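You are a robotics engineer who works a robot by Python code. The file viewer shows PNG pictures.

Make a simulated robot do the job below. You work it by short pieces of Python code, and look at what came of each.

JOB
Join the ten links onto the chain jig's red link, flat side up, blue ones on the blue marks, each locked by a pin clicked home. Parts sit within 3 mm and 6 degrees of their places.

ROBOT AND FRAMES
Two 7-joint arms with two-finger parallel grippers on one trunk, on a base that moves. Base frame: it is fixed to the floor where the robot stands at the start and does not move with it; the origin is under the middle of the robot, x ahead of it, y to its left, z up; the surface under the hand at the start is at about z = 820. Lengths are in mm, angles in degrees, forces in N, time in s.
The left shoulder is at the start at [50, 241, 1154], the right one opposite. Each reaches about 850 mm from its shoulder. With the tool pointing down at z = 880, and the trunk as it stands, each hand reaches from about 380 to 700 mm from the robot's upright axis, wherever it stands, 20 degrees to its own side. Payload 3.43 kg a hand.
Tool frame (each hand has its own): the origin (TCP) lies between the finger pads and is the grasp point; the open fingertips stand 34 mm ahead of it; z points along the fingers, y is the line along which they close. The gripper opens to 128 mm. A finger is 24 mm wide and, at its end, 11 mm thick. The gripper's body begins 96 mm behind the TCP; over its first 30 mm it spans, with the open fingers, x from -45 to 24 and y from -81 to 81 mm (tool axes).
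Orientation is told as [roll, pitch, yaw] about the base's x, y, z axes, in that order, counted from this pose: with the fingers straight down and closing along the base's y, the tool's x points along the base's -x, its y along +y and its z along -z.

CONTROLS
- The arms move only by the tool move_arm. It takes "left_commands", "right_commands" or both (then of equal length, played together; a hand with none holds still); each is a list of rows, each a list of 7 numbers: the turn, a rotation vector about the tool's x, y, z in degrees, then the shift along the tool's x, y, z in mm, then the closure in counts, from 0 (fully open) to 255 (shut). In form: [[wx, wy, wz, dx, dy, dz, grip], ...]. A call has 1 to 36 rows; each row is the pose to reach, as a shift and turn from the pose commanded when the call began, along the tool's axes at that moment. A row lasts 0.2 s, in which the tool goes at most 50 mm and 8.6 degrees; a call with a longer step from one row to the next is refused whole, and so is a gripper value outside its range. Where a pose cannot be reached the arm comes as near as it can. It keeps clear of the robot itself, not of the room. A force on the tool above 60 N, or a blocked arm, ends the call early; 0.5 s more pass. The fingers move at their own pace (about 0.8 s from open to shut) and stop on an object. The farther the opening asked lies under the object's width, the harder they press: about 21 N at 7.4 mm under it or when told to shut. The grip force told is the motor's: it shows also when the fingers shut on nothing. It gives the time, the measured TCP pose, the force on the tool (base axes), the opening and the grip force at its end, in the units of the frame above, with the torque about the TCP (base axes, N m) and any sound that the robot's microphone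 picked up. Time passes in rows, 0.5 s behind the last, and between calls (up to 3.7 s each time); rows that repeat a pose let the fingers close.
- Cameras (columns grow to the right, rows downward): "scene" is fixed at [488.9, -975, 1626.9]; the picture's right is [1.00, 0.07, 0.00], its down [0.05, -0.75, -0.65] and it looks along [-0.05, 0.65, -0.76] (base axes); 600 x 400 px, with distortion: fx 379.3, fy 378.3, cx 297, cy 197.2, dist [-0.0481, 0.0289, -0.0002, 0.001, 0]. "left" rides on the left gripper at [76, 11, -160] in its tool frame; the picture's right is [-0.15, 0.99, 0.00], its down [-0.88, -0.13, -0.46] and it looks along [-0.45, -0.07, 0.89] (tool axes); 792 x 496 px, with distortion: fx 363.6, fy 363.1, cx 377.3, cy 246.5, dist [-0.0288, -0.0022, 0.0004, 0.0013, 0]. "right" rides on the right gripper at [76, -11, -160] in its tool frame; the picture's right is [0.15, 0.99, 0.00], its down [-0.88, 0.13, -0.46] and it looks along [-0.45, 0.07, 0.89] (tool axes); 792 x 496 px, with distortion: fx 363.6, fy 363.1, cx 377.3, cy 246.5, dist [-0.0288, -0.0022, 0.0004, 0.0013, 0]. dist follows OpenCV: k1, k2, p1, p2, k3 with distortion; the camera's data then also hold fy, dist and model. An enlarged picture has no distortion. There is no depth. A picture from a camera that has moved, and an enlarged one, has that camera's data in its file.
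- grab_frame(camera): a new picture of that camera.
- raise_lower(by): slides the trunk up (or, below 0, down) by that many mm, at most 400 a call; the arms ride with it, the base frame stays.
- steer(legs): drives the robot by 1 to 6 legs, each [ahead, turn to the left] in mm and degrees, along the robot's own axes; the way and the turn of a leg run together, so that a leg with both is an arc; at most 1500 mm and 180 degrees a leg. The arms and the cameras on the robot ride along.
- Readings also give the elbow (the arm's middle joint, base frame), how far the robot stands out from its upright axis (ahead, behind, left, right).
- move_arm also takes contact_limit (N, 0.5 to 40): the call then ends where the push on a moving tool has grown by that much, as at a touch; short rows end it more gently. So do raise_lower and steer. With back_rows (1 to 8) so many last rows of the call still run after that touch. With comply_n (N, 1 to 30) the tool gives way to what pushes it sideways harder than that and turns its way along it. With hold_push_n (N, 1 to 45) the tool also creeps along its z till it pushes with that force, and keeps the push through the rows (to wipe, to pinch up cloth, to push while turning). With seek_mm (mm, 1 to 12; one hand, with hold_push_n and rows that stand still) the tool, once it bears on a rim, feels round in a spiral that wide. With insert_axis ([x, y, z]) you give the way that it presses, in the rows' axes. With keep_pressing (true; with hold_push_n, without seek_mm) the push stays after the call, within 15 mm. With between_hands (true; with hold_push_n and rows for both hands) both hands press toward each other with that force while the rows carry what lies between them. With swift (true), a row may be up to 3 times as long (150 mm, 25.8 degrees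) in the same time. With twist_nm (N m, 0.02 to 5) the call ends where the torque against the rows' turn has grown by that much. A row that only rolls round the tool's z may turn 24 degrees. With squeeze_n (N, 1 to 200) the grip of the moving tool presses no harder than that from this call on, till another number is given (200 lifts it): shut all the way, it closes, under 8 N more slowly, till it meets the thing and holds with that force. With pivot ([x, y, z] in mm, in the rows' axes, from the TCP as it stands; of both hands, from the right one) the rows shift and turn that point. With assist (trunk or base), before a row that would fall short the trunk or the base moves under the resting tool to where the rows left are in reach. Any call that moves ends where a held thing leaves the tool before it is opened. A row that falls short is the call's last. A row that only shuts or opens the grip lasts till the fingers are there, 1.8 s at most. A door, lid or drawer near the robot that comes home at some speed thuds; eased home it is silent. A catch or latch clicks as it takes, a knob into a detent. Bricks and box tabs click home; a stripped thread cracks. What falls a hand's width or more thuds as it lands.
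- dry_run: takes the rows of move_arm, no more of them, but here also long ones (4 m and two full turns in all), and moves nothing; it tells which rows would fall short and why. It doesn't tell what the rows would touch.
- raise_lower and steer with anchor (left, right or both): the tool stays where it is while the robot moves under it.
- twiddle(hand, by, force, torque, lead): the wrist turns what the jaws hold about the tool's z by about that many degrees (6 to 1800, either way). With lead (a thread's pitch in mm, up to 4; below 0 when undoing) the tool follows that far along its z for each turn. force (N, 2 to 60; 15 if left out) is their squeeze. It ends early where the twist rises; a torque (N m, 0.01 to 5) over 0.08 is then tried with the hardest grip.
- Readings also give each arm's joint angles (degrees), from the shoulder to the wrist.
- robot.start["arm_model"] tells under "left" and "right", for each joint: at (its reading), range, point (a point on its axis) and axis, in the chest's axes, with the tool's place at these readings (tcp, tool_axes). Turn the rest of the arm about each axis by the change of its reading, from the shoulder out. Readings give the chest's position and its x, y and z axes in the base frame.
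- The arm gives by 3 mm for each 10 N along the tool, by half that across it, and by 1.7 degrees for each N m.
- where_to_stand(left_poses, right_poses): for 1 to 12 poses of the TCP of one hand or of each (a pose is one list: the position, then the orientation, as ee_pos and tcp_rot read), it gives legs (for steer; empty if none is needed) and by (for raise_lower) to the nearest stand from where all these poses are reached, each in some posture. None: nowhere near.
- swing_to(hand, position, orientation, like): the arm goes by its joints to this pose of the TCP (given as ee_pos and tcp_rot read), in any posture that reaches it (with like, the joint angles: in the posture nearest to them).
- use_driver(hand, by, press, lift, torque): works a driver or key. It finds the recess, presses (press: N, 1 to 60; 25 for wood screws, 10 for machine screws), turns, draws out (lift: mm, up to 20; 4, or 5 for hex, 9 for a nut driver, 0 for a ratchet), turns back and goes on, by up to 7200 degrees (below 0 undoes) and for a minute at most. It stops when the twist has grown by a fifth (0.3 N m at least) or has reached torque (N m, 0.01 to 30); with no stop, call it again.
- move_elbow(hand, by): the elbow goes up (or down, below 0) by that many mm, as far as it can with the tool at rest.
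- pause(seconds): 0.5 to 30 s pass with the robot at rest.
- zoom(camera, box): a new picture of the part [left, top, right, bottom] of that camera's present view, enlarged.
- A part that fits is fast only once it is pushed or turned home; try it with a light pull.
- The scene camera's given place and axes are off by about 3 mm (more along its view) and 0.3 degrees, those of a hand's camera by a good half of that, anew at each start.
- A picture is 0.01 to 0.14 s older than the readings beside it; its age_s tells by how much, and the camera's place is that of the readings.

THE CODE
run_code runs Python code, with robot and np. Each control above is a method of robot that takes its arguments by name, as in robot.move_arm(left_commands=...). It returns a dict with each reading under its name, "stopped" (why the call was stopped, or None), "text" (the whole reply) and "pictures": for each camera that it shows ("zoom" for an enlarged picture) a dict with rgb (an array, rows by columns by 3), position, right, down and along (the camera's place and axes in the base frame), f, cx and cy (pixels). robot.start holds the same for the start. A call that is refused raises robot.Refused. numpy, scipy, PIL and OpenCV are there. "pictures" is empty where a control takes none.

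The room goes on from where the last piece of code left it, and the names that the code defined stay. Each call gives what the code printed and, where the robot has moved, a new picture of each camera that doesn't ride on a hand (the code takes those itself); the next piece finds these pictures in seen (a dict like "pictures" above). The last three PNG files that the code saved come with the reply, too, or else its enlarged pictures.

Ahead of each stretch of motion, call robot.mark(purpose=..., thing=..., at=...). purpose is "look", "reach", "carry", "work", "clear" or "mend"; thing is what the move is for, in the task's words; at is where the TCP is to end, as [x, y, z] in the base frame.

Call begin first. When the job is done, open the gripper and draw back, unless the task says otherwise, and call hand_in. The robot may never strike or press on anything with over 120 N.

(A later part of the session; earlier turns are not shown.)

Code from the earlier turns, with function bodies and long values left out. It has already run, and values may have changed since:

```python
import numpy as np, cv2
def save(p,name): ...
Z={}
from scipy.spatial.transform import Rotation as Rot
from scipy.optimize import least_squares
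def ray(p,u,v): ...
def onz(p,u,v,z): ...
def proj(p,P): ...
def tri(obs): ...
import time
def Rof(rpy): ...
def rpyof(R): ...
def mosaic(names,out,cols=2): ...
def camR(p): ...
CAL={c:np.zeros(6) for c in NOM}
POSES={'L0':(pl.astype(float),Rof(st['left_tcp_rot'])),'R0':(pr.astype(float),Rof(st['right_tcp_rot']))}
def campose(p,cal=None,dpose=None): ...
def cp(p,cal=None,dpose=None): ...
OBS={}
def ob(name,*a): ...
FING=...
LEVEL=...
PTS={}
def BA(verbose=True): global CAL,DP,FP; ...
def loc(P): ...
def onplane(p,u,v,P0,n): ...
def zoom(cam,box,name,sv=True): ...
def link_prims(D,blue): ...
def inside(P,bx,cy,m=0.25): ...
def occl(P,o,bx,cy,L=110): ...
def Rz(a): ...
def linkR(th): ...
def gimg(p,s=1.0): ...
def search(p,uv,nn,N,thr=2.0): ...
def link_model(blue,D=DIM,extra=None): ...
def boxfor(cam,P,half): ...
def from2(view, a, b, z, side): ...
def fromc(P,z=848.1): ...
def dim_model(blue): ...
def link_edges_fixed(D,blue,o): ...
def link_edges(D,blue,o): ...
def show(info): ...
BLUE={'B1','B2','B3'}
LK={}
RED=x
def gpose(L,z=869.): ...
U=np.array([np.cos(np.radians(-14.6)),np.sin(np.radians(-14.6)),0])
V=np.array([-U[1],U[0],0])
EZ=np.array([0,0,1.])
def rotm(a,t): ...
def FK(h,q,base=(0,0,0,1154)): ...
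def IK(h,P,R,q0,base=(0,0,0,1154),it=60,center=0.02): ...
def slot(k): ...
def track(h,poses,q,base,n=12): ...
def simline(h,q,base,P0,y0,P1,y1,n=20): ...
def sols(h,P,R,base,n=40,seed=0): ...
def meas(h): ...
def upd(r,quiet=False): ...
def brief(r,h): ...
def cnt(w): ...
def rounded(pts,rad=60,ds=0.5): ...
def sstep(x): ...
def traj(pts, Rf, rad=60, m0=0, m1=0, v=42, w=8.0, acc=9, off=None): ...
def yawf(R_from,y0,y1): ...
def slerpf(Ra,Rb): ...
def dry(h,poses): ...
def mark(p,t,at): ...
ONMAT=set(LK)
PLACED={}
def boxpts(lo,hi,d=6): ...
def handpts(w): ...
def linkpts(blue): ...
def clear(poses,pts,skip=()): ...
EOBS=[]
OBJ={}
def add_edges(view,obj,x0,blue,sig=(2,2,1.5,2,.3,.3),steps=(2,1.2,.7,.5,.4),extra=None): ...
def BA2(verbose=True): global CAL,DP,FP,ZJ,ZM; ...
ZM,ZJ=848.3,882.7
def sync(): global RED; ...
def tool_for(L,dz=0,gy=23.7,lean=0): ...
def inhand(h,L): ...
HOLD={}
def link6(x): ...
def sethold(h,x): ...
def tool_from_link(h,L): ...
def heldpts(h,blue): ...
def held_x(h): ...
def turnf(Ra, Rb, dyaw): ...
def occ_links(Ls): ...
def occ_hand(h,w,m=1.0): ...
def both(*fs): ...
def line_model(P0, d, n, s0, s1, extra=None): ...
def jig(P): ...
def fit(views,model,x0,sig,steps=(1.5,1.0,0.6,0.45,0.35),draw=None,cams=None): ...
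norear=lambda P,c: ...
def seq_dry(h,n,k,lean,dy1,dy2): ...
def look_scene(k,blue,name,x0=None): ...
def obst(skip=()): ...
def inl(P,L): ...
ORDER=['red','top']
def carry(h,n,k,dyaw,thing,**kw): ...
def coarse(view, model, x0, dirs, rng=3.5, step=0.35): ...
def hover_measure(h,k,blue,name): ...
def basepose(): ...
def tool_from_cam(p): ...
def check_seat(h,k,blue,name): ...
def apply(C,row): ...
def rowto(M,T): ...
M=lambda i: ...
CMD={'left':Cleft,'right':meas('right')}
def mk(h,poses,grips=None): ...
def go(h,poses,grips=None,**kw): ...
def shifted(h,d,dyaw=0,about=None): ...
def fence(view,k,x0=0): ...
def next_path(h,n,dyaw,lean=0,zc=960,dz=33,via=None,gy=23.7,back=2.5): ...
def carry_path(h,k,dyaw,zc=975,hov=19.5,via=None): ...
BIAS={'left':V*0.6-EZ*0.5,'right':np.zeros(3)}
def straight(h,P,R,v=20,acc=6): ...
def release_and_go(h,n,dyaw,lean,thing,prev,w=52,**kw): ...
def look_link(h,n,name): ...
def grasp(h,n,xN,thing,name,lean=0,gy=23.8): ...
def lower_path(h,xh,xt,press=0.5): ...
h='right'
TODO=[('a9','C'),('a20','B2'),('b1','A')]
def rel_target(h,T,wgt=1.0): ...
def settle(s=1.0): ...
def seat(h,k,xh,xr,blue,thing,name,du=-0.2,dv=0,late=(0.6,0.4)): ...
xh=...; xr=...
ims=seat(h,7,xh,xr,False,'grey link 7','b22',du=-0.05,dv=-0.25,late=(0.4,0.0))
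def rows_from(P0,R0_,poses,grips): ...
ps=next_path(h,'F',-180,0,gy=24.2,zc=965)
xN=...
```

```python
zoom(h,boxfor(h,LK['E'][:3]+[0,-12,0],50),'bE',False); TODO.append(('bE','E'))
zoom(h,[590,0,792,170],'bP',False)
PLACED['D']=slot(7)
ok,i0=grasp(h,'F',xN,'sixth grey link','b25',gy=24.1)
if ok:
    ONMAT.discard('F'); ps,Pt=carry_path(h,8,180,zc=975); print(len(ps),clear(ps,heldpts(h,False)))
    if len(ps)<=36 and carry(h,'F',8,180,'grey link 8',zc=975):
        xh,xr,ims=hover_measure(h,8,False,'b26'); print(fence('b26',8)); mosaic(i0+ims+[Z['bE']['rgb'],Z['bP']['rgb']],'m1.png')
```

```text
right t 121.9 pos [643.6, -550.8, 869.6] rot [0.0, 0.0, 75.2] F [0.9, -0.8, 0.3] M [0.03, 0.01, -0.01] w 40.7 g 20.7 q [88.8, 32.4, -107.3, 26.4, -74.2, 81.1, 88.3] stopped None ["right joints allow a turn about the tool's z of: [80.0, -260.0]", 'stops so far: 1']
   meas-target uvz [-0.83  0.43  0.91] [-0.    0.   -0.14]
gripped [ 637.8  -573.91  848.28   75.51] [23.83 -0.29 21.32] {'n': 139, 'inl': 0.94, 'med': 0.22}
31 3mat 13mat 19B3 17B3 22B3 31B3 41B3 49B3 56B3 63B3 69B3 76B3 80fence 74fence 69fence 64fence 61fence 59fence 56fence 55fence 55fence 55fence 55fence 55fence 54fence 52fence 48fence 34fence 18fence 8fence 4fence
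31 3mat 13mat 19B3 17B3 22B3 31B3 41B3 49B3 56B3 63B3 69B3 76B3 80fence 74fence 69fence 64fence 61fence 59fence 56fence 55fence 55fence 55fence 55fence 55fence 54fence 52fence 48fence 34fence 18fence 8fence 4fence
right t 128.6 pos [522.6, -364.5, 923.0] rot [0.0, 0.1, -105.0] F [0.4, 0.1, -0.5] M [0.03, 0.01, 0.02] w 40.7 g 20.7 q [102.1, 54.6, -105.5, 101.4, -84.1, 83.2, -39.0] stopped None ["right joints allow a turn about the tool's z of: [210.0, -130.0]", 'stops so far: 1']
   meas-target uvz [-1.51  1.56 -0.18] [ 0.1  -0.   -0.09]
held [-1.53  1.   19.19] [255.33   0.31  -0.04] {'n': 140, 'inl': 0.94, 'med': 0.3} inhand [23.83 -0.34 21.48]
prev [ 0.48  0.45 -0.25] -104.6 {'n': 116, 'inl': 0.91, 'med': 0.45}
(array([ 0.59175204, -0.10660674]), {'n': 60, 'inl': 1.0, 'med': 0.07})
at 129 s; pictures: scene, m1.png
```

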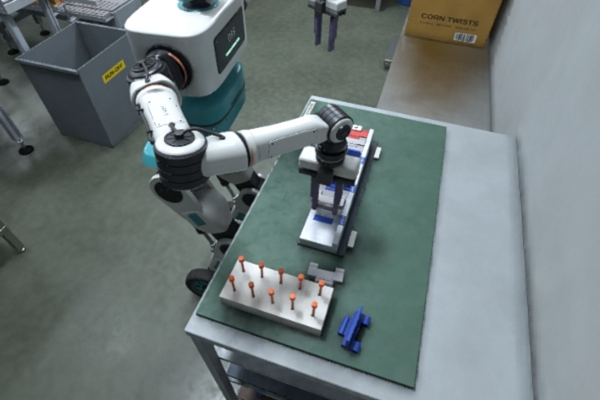

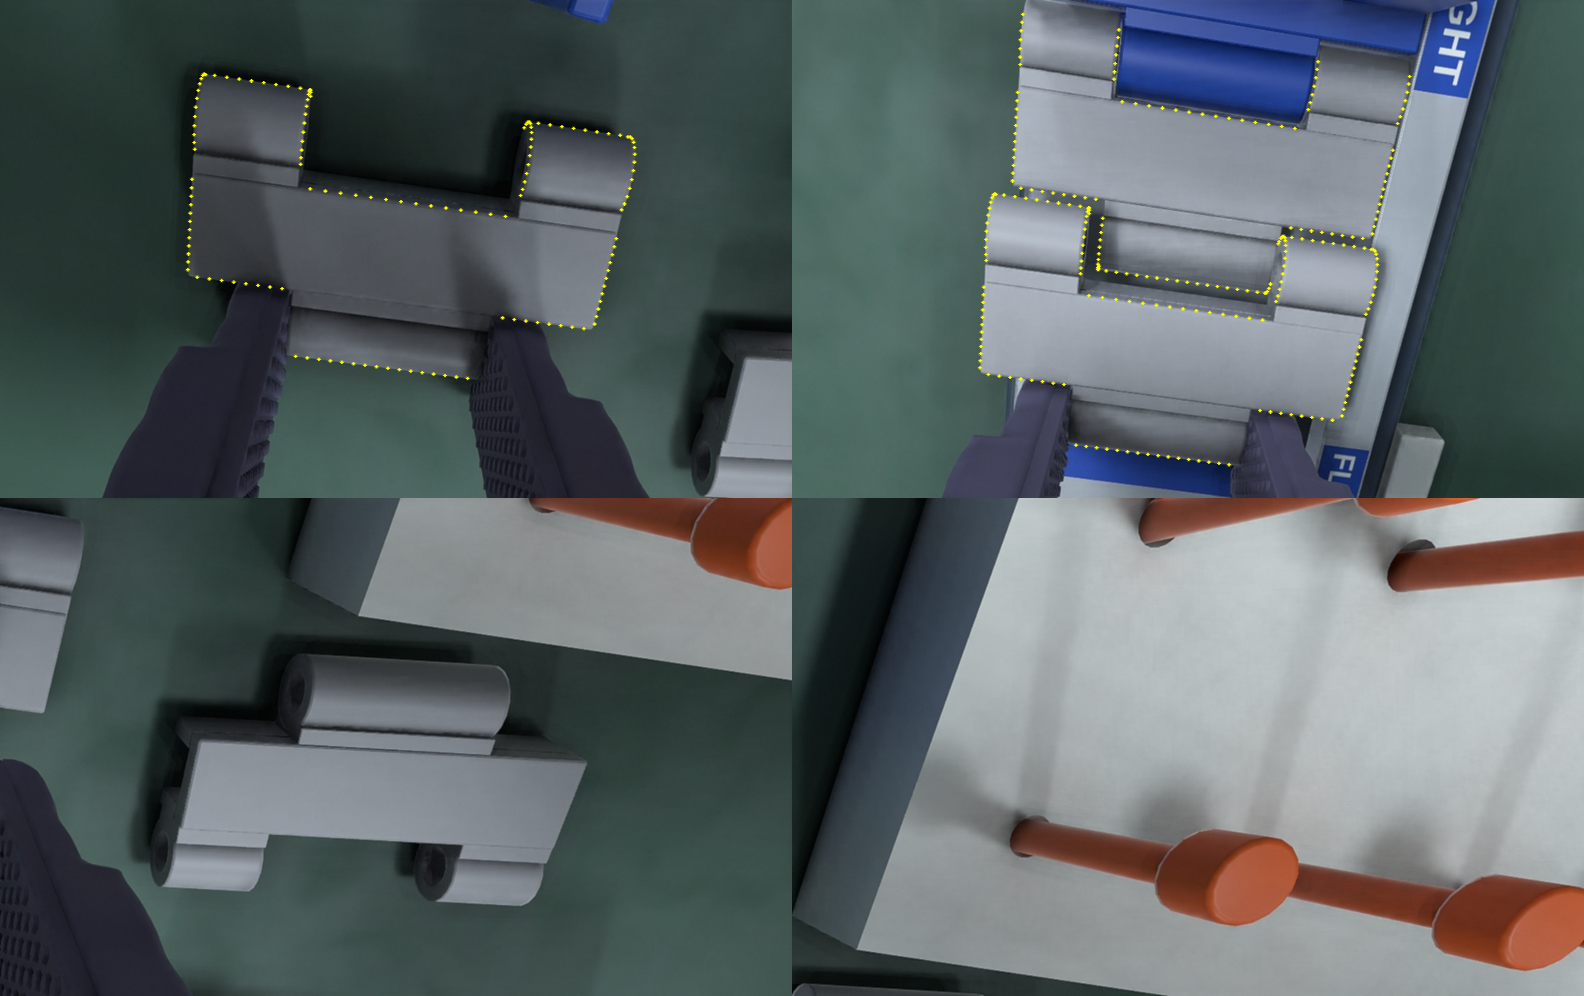

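```python
ps=[shifted(h,(U*1.2-V*0.2)*a-EZ*2.4*b) for a,b in ((.6,.3),(1,.75),(1,1))]
mark('carry','grey link 8',ps[-1][0]-[0,0,17]); go(h,ps,contact_limit=8)
xh,xr,ims=hover_measure(h,8,False,'b27'); print(fence('b27',8))
```

```text
right t 129.4 pos [523.7, -366.1, 920.8] rot [0.0, 0.1, -105.0] F [-0.5, -0.5, -0.5] M [0.02, 0.02, 0.02] w 40.7 g 21.2 q [101.9, 54.5, -105.5, 101.0, -84.2, 83.0, -39.3] stopped None ["right joints allow a turn about the tool's z of: [210.0, -130.0]", 'stops so far: 1']
   meas-target uvz [-1.24  0.49  0.02] [ 0.1  -0.   -0.09]
held [-0.07 -0.26 16.99] [255.32   0.32  -0.05] {'n': 137, 'inl': 0.94, 'med': 0.28} inhand [23.84 -0.35 21.48]
prev [ 0.31 -0.01  0.11] -104.65 {'n': 115, 'inl': 0.86, 'med': 0.49}
(array([ 0.06555104, -0.10267901]), {'n': 60, 'inl': 1.0, 'med': 0.04})
at 129 s; pictures: scene, 257_zoom.png
```

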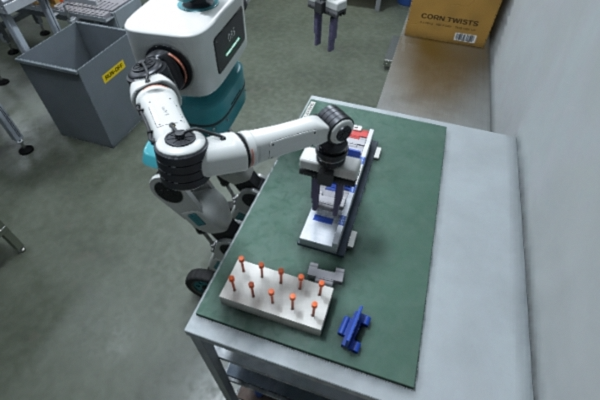

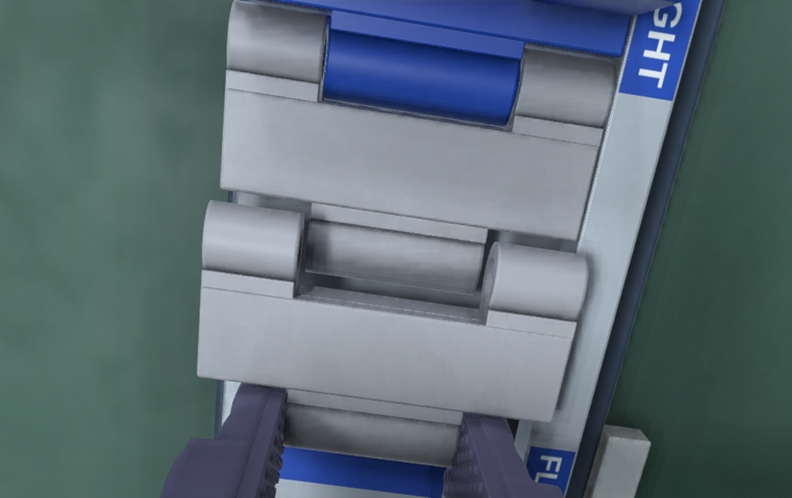

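```python
ims=seat(h,8,xh,xr,False,'grey link 8','b28',du=-0.6,dv=-0.25,late=(0.0,0.0)); print(fence('b28',8)); mosaic(ims,'m1.png',1)
PLACED['F']=slot(8); ORDER.append('F')
for lean in (0,6):
    print(lean,seq_dry(h,'B3',9,lean,-97.4,97.4,))
ps=next_path(h,'B3',-97.4,0,gy=24.2,zc=985); print(len(ps),clear(ps+[tool_for(LK['B3'])],handpts(52),skip=('mat','B3')))
```

```text
[ -0.02   0.16  -0.07  -0.06  -0.2   17.69 255.  ]
right t 131.1 pos [524.8, -366.7, 903.3] rot [0.0, 0.1, -105.0] F [0.5, 0.4, -1.5] M [0.0, 0.03, -0.02] w 40.7 g 21.1 q [99.9, 54.4, -106.1, 100.9, -85.7, 81.0, -39.2] stopped None ["right joints allow a turn about the tool's z of: [210.0, -130.0]", 'stops so far: 1']
   meas-target uvz [0.17 0.25 0.21] [-0.06  0.02 -0.16]
seated: link-prev [-0.33 -0.54 -0.91] [255.29   0.69  -0.12] -104.62 [ 1.08 -0.6  -0.83] {'n': 98, 'inl': 0.98, 'med': 0.36} {'n': 114, 'inl': 0.89, 'med': 0.48}
(array([ 0.99888919, -0.0784599 ]), {'n': 60, 'inl': 1.0, 'med': 0.07})
0 (14, 'every row is in reach')
6 (14, 'every row is in reach')
20 2F 4fence 23fence 49fence 65fence 68fence 68fence 70fence 68fence 55pin7 42pin7 36pin7 35pin7 39pin7 39pin7 41pin9 41pin9 27rack 21rack 20rack 20rack
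at 131 s; pictures: scene, m1.png
```

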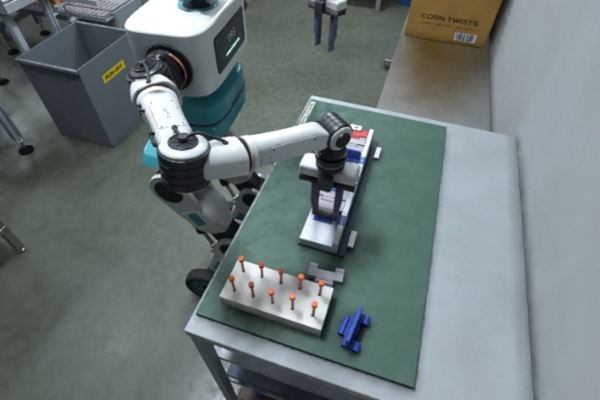

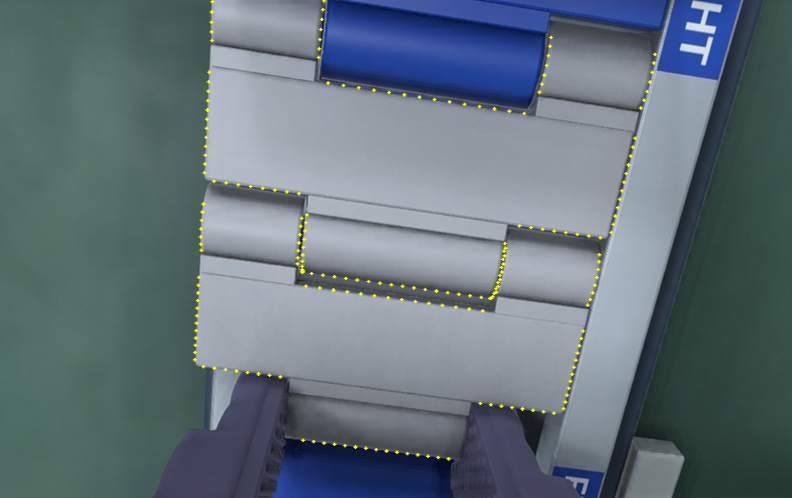

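```python
T=shifted(h,V*0.25-EZ*0.8); mark('clear','grey link 8',T[0]+[0,0,40]); go(h,[T,T],[255,cnt(52)])
ps=next_path(h,'B3',-97.4,0,gy=24.2,zc=985); t=dry(h,ps); print(t)
if 'short' not in t:
    mark('reach','third blue link',tool_for(LK['B3'])[0]); go(h,ps)
    xN,i1=look_link(h,'B3','b29'); x8,i2=look_scene(8,False,'b30'); mosaic(i1+i2,'m1.png'); TODO.append(('b29','B3'))
```

```text
right t 131.9 pos [525.1, -367.0, 902.6] rot [0.0, 0.1, -105.0] F [-0.6, 0.3, -0.4] M [-0.02, 0.02, 0.01] w 51.9 g 0.0 q [99.8, 54.3, -106.2, 100.9, -85.8, 80.9, -39.1] stopped None ["right joints allow a turn about the tool's z of: [210.0, -130.0]", 'stops so far: 1']
   meas-target uvz [ 0.53 -0.22  0.31] [-0.06  0.02 -0.16]
every row is in reach
right t 136.4 pos [570.4, -643.7, 901.6] rot [0.2, 0.0, 158.1] F [0.1, 0.5, -0.3] M [0.01, 0.01, -0.02] w 51.9 g 0.1 q [93.5, 48.3, -106.0, 35.6, -77.9, 84.2, -1.2] stopped None ["right joints allow a turn about the tool's z of: [170.0, -170.0]", 'stops so far: 1']
   meas-target uvz [ 1.55 -0.25 -0.61] [-0.2   0.03  0.12]
B3 [ 592.9  -654.32  847.42  157.73] was [ 591.39 -652.14  848.21  157.98] {'n': 189, 'inl': 0.82, 'med': 0.44}
scene link 8 [0.36 0.58 0.  ] -104.44 {'n': 123, 'inl': 0.96, 'med': 0.38}
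at 136 s; pictures: scene, m1.png
```

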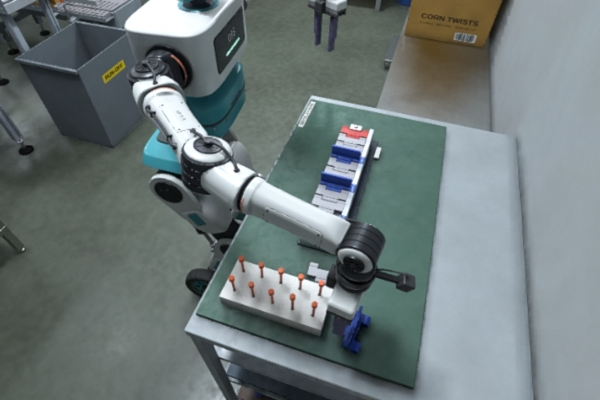

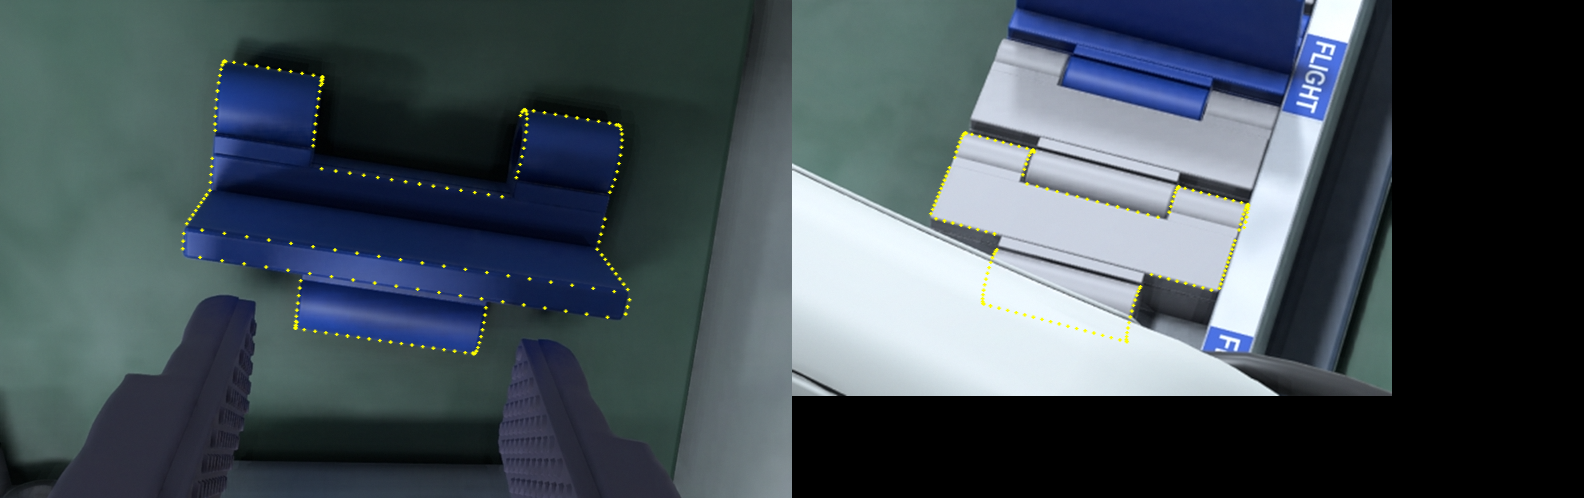

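```python
PLACED['F']=x8; BIAS['right']=V*0.5-U*0.5
ok,i0=grasp(h,'B3',xN,'third blue link','b31',gy=24.2)
if ok:
    ONMAT.discard('B3'); via=np.array([585,-530,990.]); ps,Pt=carry_path(h,9,97.4,zc=990,via=via); print(len(ps),clear(ps,heldpts(h,True)))
    if len(ps)<=36 and carry(h,'B3',9,97.4,'blue link 9',zc=990,via=via,hov=18.5):
        xh,xr,ims=hover_measure(h,9,True,'b32'); print(fence('b32',9)); mosaic(i0+ims,'m1.png')
```

```text
right t 138.6 pos [569.9, -644.8, 870.0] rot [0.1, -0.1, 157.7] F [0.0, -0.1, 0.0] M [0.01, -0.03, -0.04] w 41.0 g 21.2 q [89.3, 47.1, -105.3, 33.1, -77.0, 81.1, -2.1] stopped None ["right joints allow a turn about the tool's z of: [170.0, -170.0]", 'stops so far: 1']
   meas-target uvz [ 0.88 -0.06  0.63] [-0.09  0.11 -0.03]
gripped [ 592.26 -653.75  847.64  157.87] [24.12 -0.24 22.32] {'n': 163, 'inl': 0.87, 'med': 0.62}
21 3mat 13mat 21rack 31rack 44pin9 42pin7 46pin7 50pin7 57pin7 59pin7 66pin7 70fence 69fence 69fence 69fence 66fence 56fence 35fence 18fence 8fence 4fence
21 3mat 13mat 21rack 31rack 44pin9 42pin7 46pin7 50pin7 57pin7 59pin7 66pin7 70fence 69fence 69fence 69fence 66fence 55fence 34fence 17fence 7fence 3fence
right t 143.1 pos [514.9, -403.7, 922.3] rot [0.0, -0.2, -104.9] F [-0.3, -0.8, -0.5] M [-0.05, 0.01, 0.0] w 41.0 g 20.7 q [102.5, 59.4, -105.9, 100.5, -84.8, 84.0, -44.6] stopped None ["right joints allow a turn about the tool's z of: [220.0, -120.0]", 'stops so far: 1']
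   meas-target uvz [ 0.45 -0.06 -0.93] [-0.1   0.1  -0.13]
held [ 0.93 -0.74 17.39] [255.35  -0.42  -0.09] {'n': 173, 'inl': 0.88, 'med': 0.39} inhand [23.98 -0.27 22.46]
prev [ 1.12 -0.57  0.12] -104.59 {'n': 118, 'inl': 0.91, 'med': 0.47}
(array([0.00262172, 0.07651048]), {'n': 60, 'inl': 1.0, 'med': 0.06})
at 143 s; pictures: scene, m1.png
```

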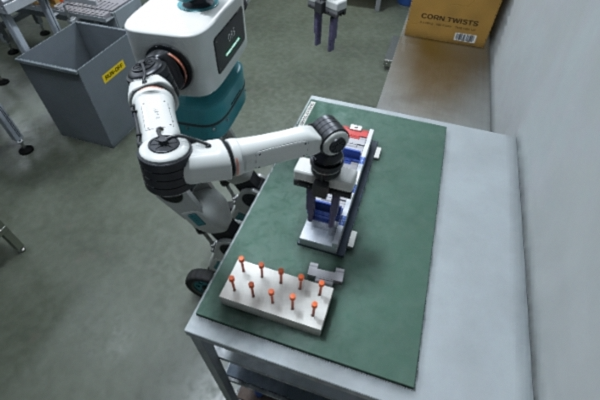

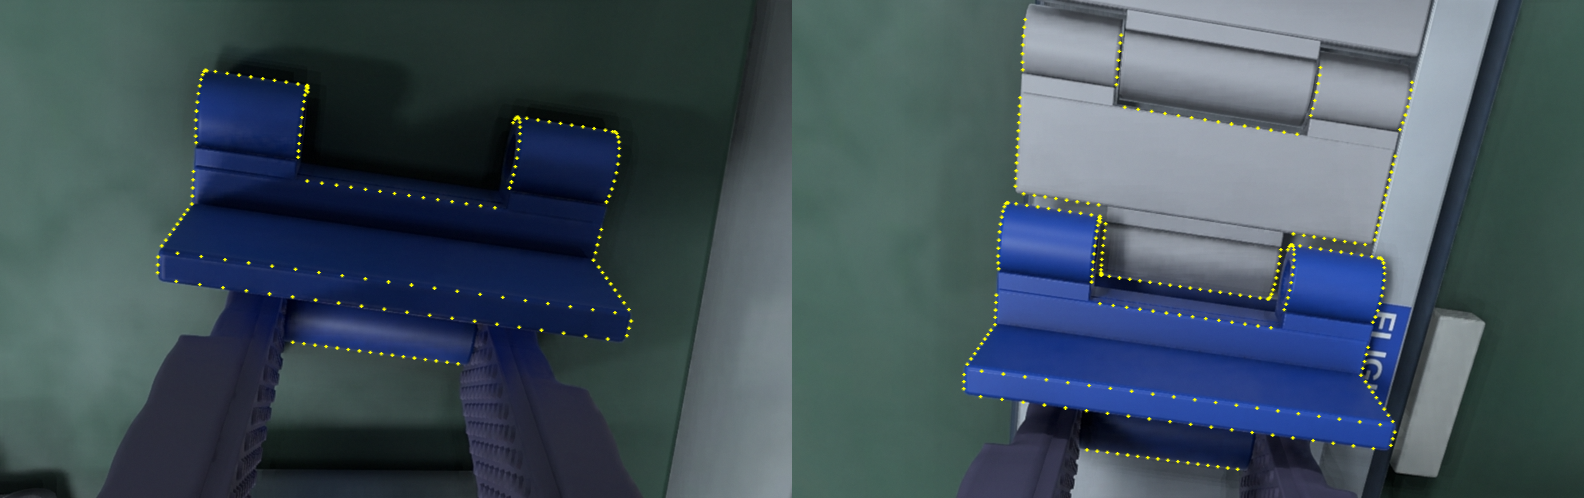

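```python
print(fence('b32',9,1.0))
ims=seat(h,9,xh,xr,True,'blue link 9','b33',du=-0.35,dv=0.0,late=(0.25,0.0)); print(fence('b33',9,0.7)); mosaic(ims,'m1.png',1)
PLACED['B3']=slot(9); ORDER.append('B3')
# gap between link E and the rack
m=link_model(False); xE,iE=fit(['bE'],m,coarse('bE',m,LK['E'],(U,V),2.8),(1.5,1.5,.5,1),steps=(.8,.6,.45,.35)); print('E',xE.round(2),LK['E'].round(2),show(iE))
cE=cp('bE')
for uv in [(359,117),(792,182)]: print('rack top edge',inl(onz(cE,*uv,xE[2]+19.3),xE))
print('rack bottom corner',inl(onz(cE,287,79,xE[2]-15.5),xE))
```

```text
(array([0.17053098, 0.04623803]), {'n': 60, 'inl': 1.0, 'med': 0.07})
[ -0.04  -0.21  -0.05   0.28   0.06  17.93 255.  ]
right t 144.8 pos [513.1, -404.4, 905.3] rot [0.0, -0.2, -104.9] F [-1.0, -0.8, -0.3] M [-0.02, -0.03, -0.01] w 41.0 g 21.3 q [100.5, 59.4, -106.4, 100.5, -86.2, 81.9, -44.5] stopped None ["right joints allow a turn about the tool's z of: [210.0, -120.0]", 'stops so far: 1']
   meas-target uvz [-1.21 -1.44 -0.  ] [ 0.11  0.14 -0.18]
seated: link-prev [ 0.03 -0.46  0.7 ] [255.33  -0.2   -0.07] -104.65 [-0.6  -1.86  0.61] {'n': 137, 'inl': 0.84, 'med': 0.35} {'n': 117, 'inl': 0.93, 'med': 0.55}
(array([-1.2323104 , -0.00260109]), {'n': 60, 'inl': 1.0, 'med': 0.09})
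E [ 530.75 -528.17  848.32  -99.99] [ 530.47 -526.15  848.21  -99.81] {'n': 163, 'inl': 0.98, 'med': 0.39}
rack top edge [-24.8  40.7  19.3]
rack top edge [58.  33.9 19.3]
rack bottom corner [-24.6  40.8 -15.5]
at 145 s; pictures: scene, m1.png
```

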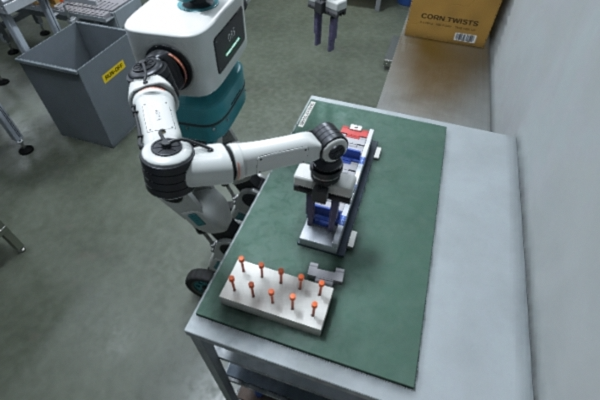

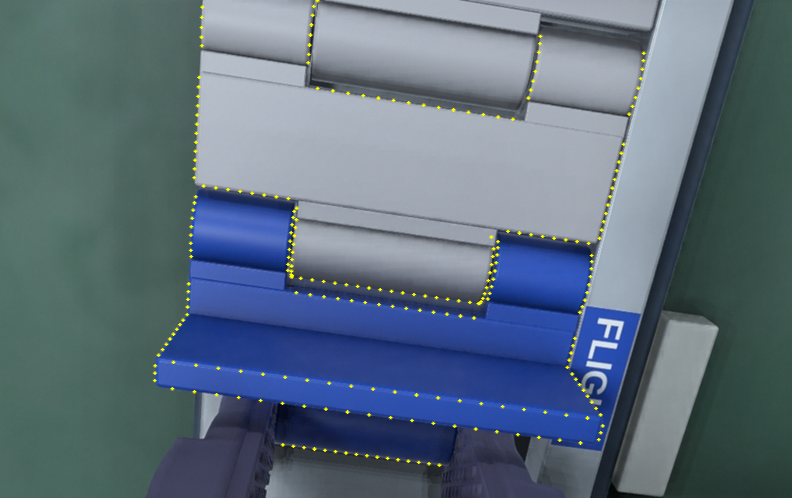

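```python
T=shifted(h,V*0.35-EZ*1.0); mark('clear','blue link 9',T[0]+[0,0,40]); go(h,[T,T],[255,cnt(49)])
LK['E']=np.array([530.6,-527.2,848.2,-99.9])
ps=next_path(h,'E',4.9,0,gy=19.5,zc=950,dz=18,back=5); print(len(ps),clear(ps,handpts(49))); t=dry(h,ps); print(t)
if 'short' not in t:
    mark('reach','last grey link',tool_for(LK['E'])[0]); go(h,ps)
    xN,i1=look_link(h,'E','b34'); x9,i2=look_scene(9,True,'b35'); zoom(h,boxfor(h,LK['E'][:3]+[0,-25,8],55),'b36',False); mosaic(i1+i2+[Z['b36']['rgb']],'m1.png'); TODO.append(('b34','E'))
```

```text
right t 145.6 pos [514.4, -403.1, 904.4] rot [0.2, -0.2, -104.6] F [-0.4, 0.2, 0.8] M [0.01, -0.01, 0.03] w 48.9 g 0.0 q [100.4, 59.3, -106.4, 100.6, -86.3, 81.7, -44.5] stopped None ["right joints allow a turn about the tool's z of: [210.0, -120.0]", 'stops so far: 1']
   meas-target uvz [-0.27 -0.21  0.1 ] [ 0.11 -0.06  0.12]
11 2B3 4B3 18B3 30fence 33fence 45fence 37pin6 19rack 4rack 4rack 4rack
every row is in reach
right t 148.2 pos [527.6, -547.2, 887.1] rot [-0.1, -0.1, -99.9] F [0.5, -0.5, -0.4] M [0.01, 0.02, 0.02] w 48.9 g 0.1 q [98.2, 63.1, -108.3, 77.2, -83.9, 80.2, -76.5] stopped None ["right joints allow a turn about the tool's z of: [250.0, -90.0]", 'stops so far: 1']
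   meas-target uvz [ 0.54 -0.68 -0.1 ] [-0.11  0.09 -0.  ]
E [ 530.52 -527.34  847.5   -99.91] was [ 530.6 -527.2  848.2  -99.9] {'n': 148, 'inl': 0.97, 'med': 0.3}
scene link 9 [0.29 0.19 0.  ] -104.76 {'n': 65, 'inl': 0.63, 'med': 1.23}
at 148 s; pictures: scene, m1.png
```

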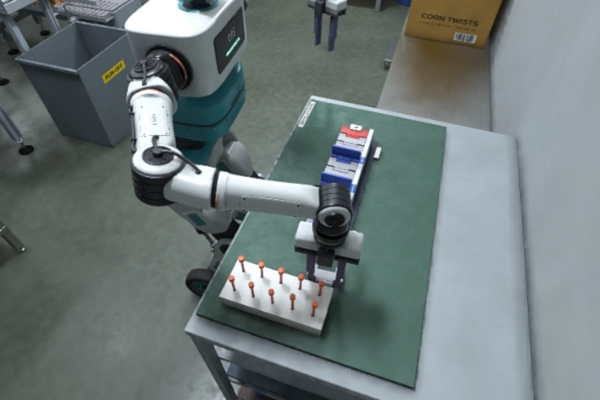

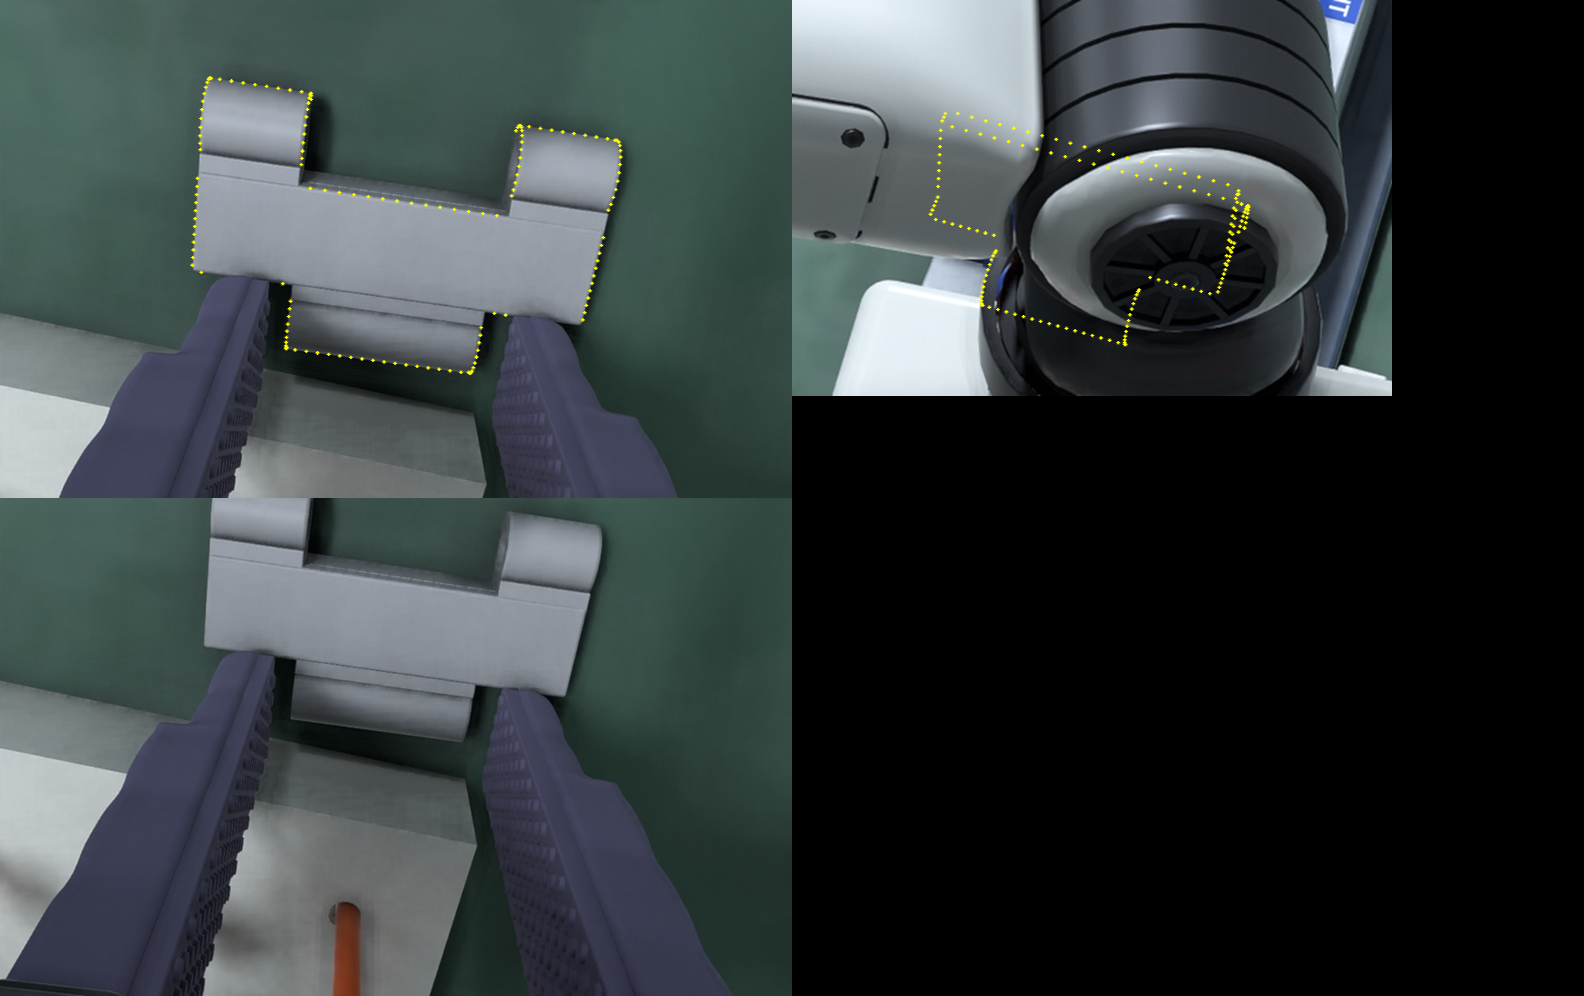

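```python
c=cp('b34'); print('wall',inl(onz(c,0,314,xN[2]-15.5),xN),inl(onz(c,473,413,xN[2]-15.5),xN),inl(onz(c,0,386,xN[2]+19.3),xN),'hand',inl(meas(h)[0],xN))
L=xN.copy(); L[2]=847.9
ps=[rel_target(h,tool_for(L,dz,gy=gy)) for dz,gy in [(17.3,21.8),(16.2,23.1),(14.5,23.25),(12,23.25),(8,23.25),(4,23.25),(1.2,23.25),(0.3,23.25)]]
mark('reach','last grey link',ps[-1][0]); r=go(h,ps,contact_limit=5)
if r['stopped'] is None and abs(r[h+'_wrist_force'][2])<3:
    go(h,[CMD[h]],[255])
zoom(h,boxfor(h,xN[:3],46),'b37',False); m=link_model(False,extra=occ_hand(h,41))
x,info=fit(['b37'],m,coarse('b37',m,L,(U,V),2.1),(1.5,1.5,.5,1),steps=(.7,.5,.35),draw=True); sethold(h,x); print('gripped',x.round(2),HOLD[h][0].round(2),show(info)); mosaic(info['ims'],'m1.png',1)
```

```text
wall [ 85.9  31.8 -15.5] [-24.9  40.8 -15.5] [74.2 32.7 19.3] hand [-0.5 20.1 39.6]
right t 150.0 pos [526.3, -550.2, 869.0] rot [-0.1, -0.1, -100.0] F [0.4, 0.5, 0.3] M [0.02, 0.01, 0.03] w 48.9 g 0.1 q [96.0, 63.1, -108.5, 76.5, -84.2, 78.0, -77.1] stopped None ["right joints allow a turn about the tool's z of: [250.0, -90.0]", 'stops so far: 1']
   meas-target uvz [ 0.32 -0.69 -0.3 ] [-0.11  0.09 -0.09]
right t 151.2 pos [526.5, -550.0, 869.1] rot [0.0, -0.1, -100.0] F [-0.4, -0.5, 0.2] M [0.02, 0.01, 0.01] w 40.8 g 20.8 q [96.0, 63.1, -108.4, 76.5, -84.2, 78.0, -77.1] stopped None ["right joints allow a turn about the tool's z of: [250.0, -90.0]", 'stops so far: 1']
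   meas-target uvz [ 0.46 -0.44 -0.2 ] [-0.1  -0.01 -0.09]
gripped [ 530.45 -526.59  846.96 -100.13] [23.78 -0.18 22.1 ] {'n': 140, 'inl': 0.98, 'med': 0.41}
at 151 s; pictures: scene, m1.png
```

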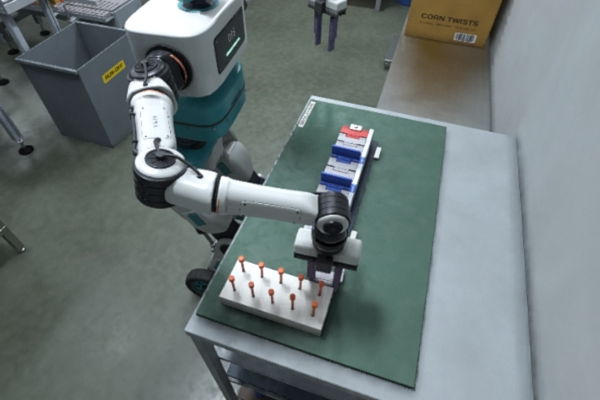

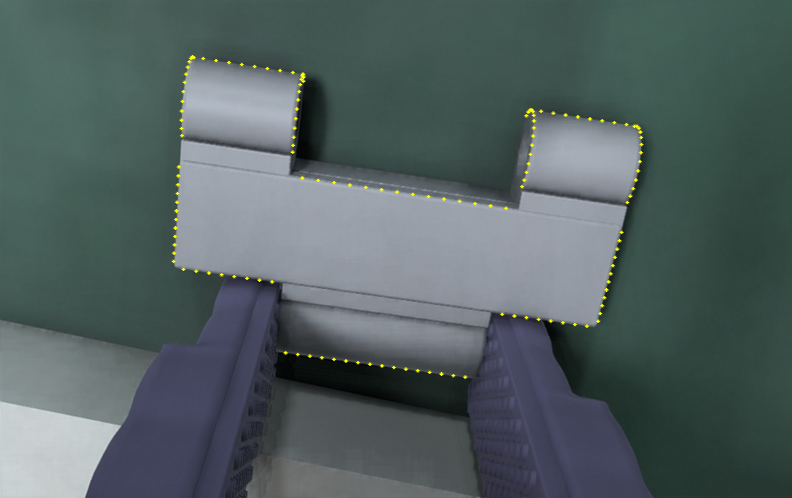

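```python
ONMAT.discard('E'); P0,Ra=CMD[h]; L=slot(10); L[2]+=19; Pt,Rt=tool_from_link(h,L); Pt=Pt-BIAS[h]
a=P0+V*16; a[2]=962; b=Pt.copy(); b[2]=962
ps=traj([P0,a,b,Pt],turnf(Ra,Rt,-4.5),rad=[(45,50),(50,20)],m0=30,m1=22,acc=6); print(len(ps),clear(ps,heldpts(h,False))); t=dry(h,ps); print(t)
if 'short' not in t:
    mark('carry','grey link 10',Pt-[0,0,19]); go(h,ps)
    xh,xr,ims=hover_measure(h,10,False,'b38'); print(fence('b38',9.3,0.5)); mosaic(ims,'m1.png',1)
```

```text
12 2rack 3rack 6rack 16rack 32fence 38fence 42fence 27B3 11B3 9B3 7fence 3fence
every row is in reach
right t 154.0 pos [507.0, -439.2, 922.9] rot [0.0, -0.2, -104.5] F [-0.6, 0.4, -1.3] M [-0.02, 0.04, 0.02] w 40.8 g 21.2 q [102.9, 63.6, -106.2, 98.9, -85.2, 84.8, -50.7] stopped None ["right joints allow a turn about the tool's z of: [220.0, -120.0]", 'stops so far: 1']
   meas-target uvz [ 1.65  1.35 -0.61] [-0.1  -0.   -0.03]
held [ 2.15  0.84 18.1 ] [255.41   0.36  -0.02] {'n': 141, 'inl': 0.92, 'med': 0.3} inhand [23.81 -0.19 22.35]
prev [ 1.57  1.02 -0.25] -104.34 {'n': 163, 'inl': 0.93, 'med': 0.44}
(array([1.23580663, 0.03728091]), {'n': 60, 'inl': 1.0, 'med': 0.05})
at 154 s; pictures: scene, m1.png
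```

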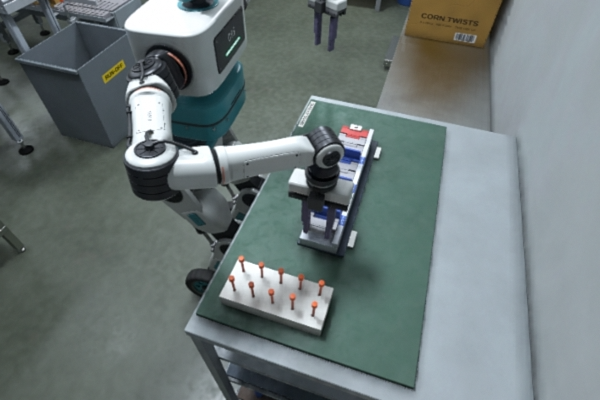

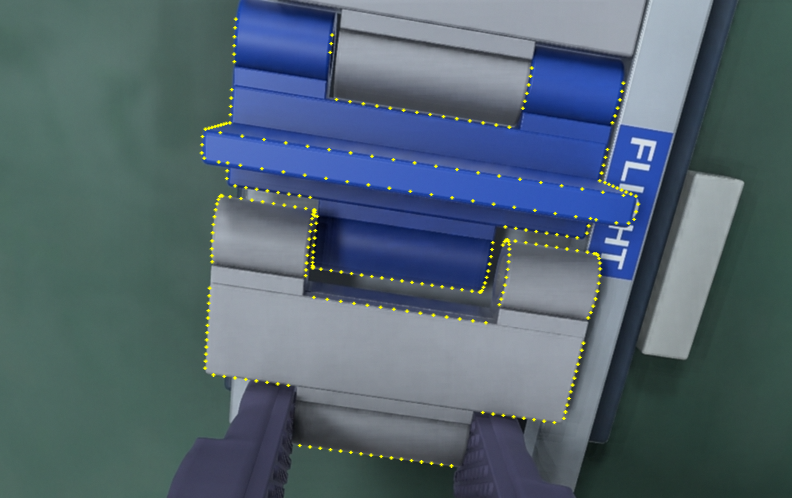

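```python
xr2=xr.copy(); xr2[2]-=0.8
ims=seat(h,10,xh,xr2,False,'grey link 10','b39',du=-0.15,dv=0.0,late=(0.65,0.0)); print(fence('b39',9.3,0.5)); mosaic(ims,'m1.png',1)
PLACED['E']=slot(10); ORDER.append('E')
```

```text
[ -0.01   0.18   0.01   0.14  -0.09  19.39 255.  ]
right t 155.7 pos [505.8, -439.3, 905.5] rot [0.0, -0.1, -104.5] F [0.2, -1.0, 1.3] M [0.09, -0.01, 0.01] w 40.8 g 20.9 q [100.6, 63.6, -106.7, 98.8, -86.5, 82.3, -50.7] stopped None ["right joints allow a turn about the tool's z of: [220.0, -120.0]", 'stops so far: 1']
   meas-target uvz [0.6  0.85 1.38] [-0.18  0.01 -0.02]
seated: link-prev [ 0.63 -0.27  0.84] [255.53   0.05   0.08] -104.35 [1.16 0.52 1.13] {'n': 95, 'inl': 0.97, 'med': 0.32} {'n': 165, 'inl': 0.92, 'med': 0.6}
(array([0.85489048, 0.00812491]), {'n': 54, 'inl': 1.0, 'med': 0.05})
at 156 s; pictures: scene, m1.png
```

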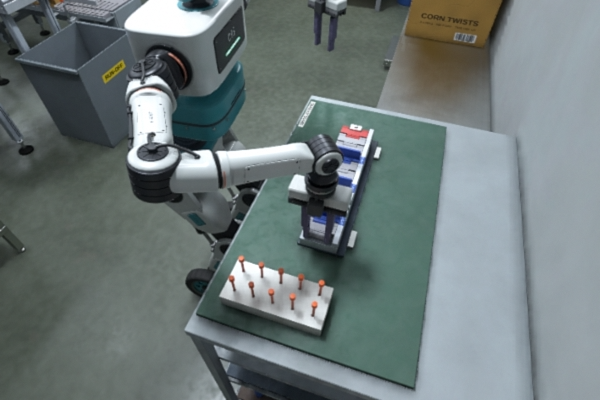

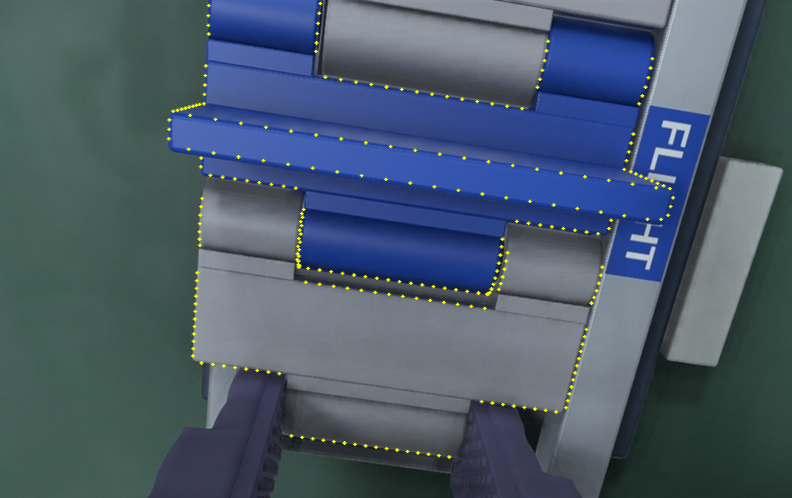

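```python
src=None
for v,n in TODO:
    m=link_model(n in BLUE); x0=coarse(v,m,OBJ[n],(U,V),2.8); x,info=add_edges(v,n,x0,n in BLUE,sig=(2,2,1,2,.3,.3),steps=(.8,.5,.4))
EOBS[:]=[e for e in EOBS if e[1]!='red']
add_edges('s14','red',RED,False,sig=(1,1,.1,.5,.05,.05),steps=(.6,.4),extra=norear)
def BA2(verbose=True,pn=0.7):
    global CAL,FP,DP,ZM,ZJ
    names=[n for n in OBS if len(OBS[n])>=2 and n[0] in 'mhrl']
    objs=sorted(OBJ); poses=sorted(({Z[o[0]]['pose'] for n in names for o in OBS[n]}|{Z[e[0]]['pose'] for e in EOBS})-{None})
    cams=['scene','left','right']; n1=23+6*len(poses); n2=n1+3*len(objs)
    x0=np.concatenate([np.concatenate([CAL[c] for c in cams]),FP,[ZM,ZJ],np.concatenate([DP.get(p,np.zeros(6)) for p in poses]),np.concatenate([OBJ[o][[0,1,3]] for o in objs]),np.concatenate([PTS[n] for n in names])])
    def un(x):
        return {c:x[6*i:6*i+6] for i,c in enumerate(cams)},x[18:21],{p:x[23+6*i:29+6*i] for i,p in enumerate(poses)},{o:np.array([x[n1+3*i],x[n1+3*i+1],x[21] if o in LK else x[22],x[n1+3*i+2]]) for i,o in enumerate(objs)},x[n2:].reshape(-1,3)
    def res(x,det=False):
        cal,fp,dp,ob_,X=un(x); r=[];cache={};D=[]
        def C(n):
            if n not in cache: cache[n]=cp(n,cal,dp)
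            return cache[n]
        for n,P in zip(names,X):
            for o in OBS[n]: r.append((proj(C(o[0]),P)[0]-o[1:3])/1.5)
        for im,po,sx,sy,u,v in FING:
            P,Rt=POSES[po]; d=dp.get(po,np.zeros(6)); Q=P+d[:3]+Rot.from_rotvec(np.radians(d[3:])).as_matrix()@Rt@(fp*[sx,sy,1]); r.append((proj(C(im),Q)[0]-(u,v))/2)
        for v,o,Pl,q,nn,w in EOBS:
            e=((proj(C(v),Pl@linkR(ob_[o][3]).T+ob_[o][:3])-q)*nn).sum(1); r.append(e*w); D.append((v,o,round(float(np.sqrt(np.mean(e**2))),1)))
        zz=np.array([X[names.index(n),2] for n in LEVEL[0]]); r.append((zz-(x[22]-15.4))/0.3)
        r+=[cal['scene']/[3,3,3,.3,.3,.3],cal['left']/[1.5,1.5,1.5,.17,.17,.17],cal['right']/[1.5,1.5,1.5,.17,.17,.17],(fp-[11.7,64.5,34])/[.4,.5,.4]]
        r+=[dp[p]/[pn,pn,pn,.07,.07,.07] for p in poses]
        return D if det else np.concatenate(r)
    s=least_squares(res,x0,x_scale='jac',max_nfev=8)
    CAL,FP,DP,ob_,X=un(s.x); PTS.update(dict(zip(names,X))); OBJ.update(ob_); ZM,ZJ=s.x[21:23]
    if verbose:
        sd=np.sqrt(np.diag(np.linalg.inv(s.jac.T@s.jac))); print('cost',round(s.cost,1),'ZM,ZJ',s.x[21:23].round(2),sd[21:23].round(2),'fp',FP.round(2))
        for i,c in enumerate(cams): print(c,CAL[c].round(2),sd[6*i:6*i+6].round(2))
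        print({k:v.round(2).tolist() for k,v in DP.items()}); print(res(s.x,True))
CAL_old={k:v.copy() for k,v in CAL.items()}; RED_old=RED.copy()
t0=time.time();BA2();print(time.time()-t0); print(OBJ['red'],RED_old)
```

```text
cost 127.7 ZM,ZJ [847.31 881.47] [0.54 0.69] fp [11.76 64.71 33.96]
scene [ 1.17  2.92  1.27  0.11  0.39 -0.23] [0.91 0.51 0.82 0.04 0.05 0.03]
left [ 0.68  0.12  0.07 -0.03 -0.    0.09] [0.34 0.3  0.56 0.08 0.07 0.05]
right [ 0.26 -0.8   0.8   0.01  0.2   0.13] [0.3  0.28 0.52 0.06 0.07 0.05]
{'L0': [0.04, -0.4, -0.18, 0.0, 0.04, 0.06], 'L14': [-0.39, -0.26, 0.23, -0.03, 0.02, -0.0], 'L2': [0.25, -0.84, -0.12, 0.01, 0.0, -0.05], 'L7': [0.22, 0.2, 0.11, 0.0, -0.0, -0.0], 'R0': [-0.05, -0.44, -1.3, -0.01, 0.06, -0.04], 'R21': [0.29, -0.73, 1.06, 0.03, 0.01, 0.03], 'R27': [0.96, 1.27, -0.19, 0.02, -0.01, 0.02], 'R33': [-0.78, -0.48, 0.92, 0.01, 0.04, 0.0], 'R38': [-0.01, -0.34, 0.01, -0.01, 0.0, -0.0], 'R43': [-0.05, 0.72, -0.78, 0.02, -0.01, -0.04], 'R49': [-0.84, 0.9, 0.14, 0.04, 0.09, 0.02], 'R54': [0.31, 0.26, 0.03, 0.01, -0.01, -0.01]}
[('ktop', 'top', 0.5), ('kB2', 'B2', 0.8), ('kC', 'C', 0.4), ('kD', 'D', 0.3), ('kE', 'E', 0.4), ('kF', 'F', 0.5), ('kB3', 'B3', 0.7), ('l2', 'A', 0.8), ('s11', 'A', 0.7), ('r3', 'B', 0.4), ('s12', 'B', 0.6), ('l3', 'B1', 0.6), ('s13', 'B1', 0.6), ('a1', 'top', 0.4), ('a2', 'B1', 0.7), ('a3', 'B2', 0.6), ('a9', 'C', 0.4), ('a20', 'B2', 0.6), ('b1', 'A', 0.4), ('b1b', 'B1', 0.5), ('b7', 'B', 0.5), ('b13', 'B1', 0.6), ('b18', 'D', 0.4), ('b23', 'F', 0.4), ('bE', 'E', 0.6), ('b29', 'B3', 0.8), ('b34', 'E', 0.4), ('s14', 'red', 0.5)]
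8.358985185623169
[ 606.79534349  -48.32161963  881.47278733 -104.18677684] [ 606.50107284  -47.75531422  882.36531668 -104.35979636]
at 156 s; pictures: none, as the robot has not moved
```

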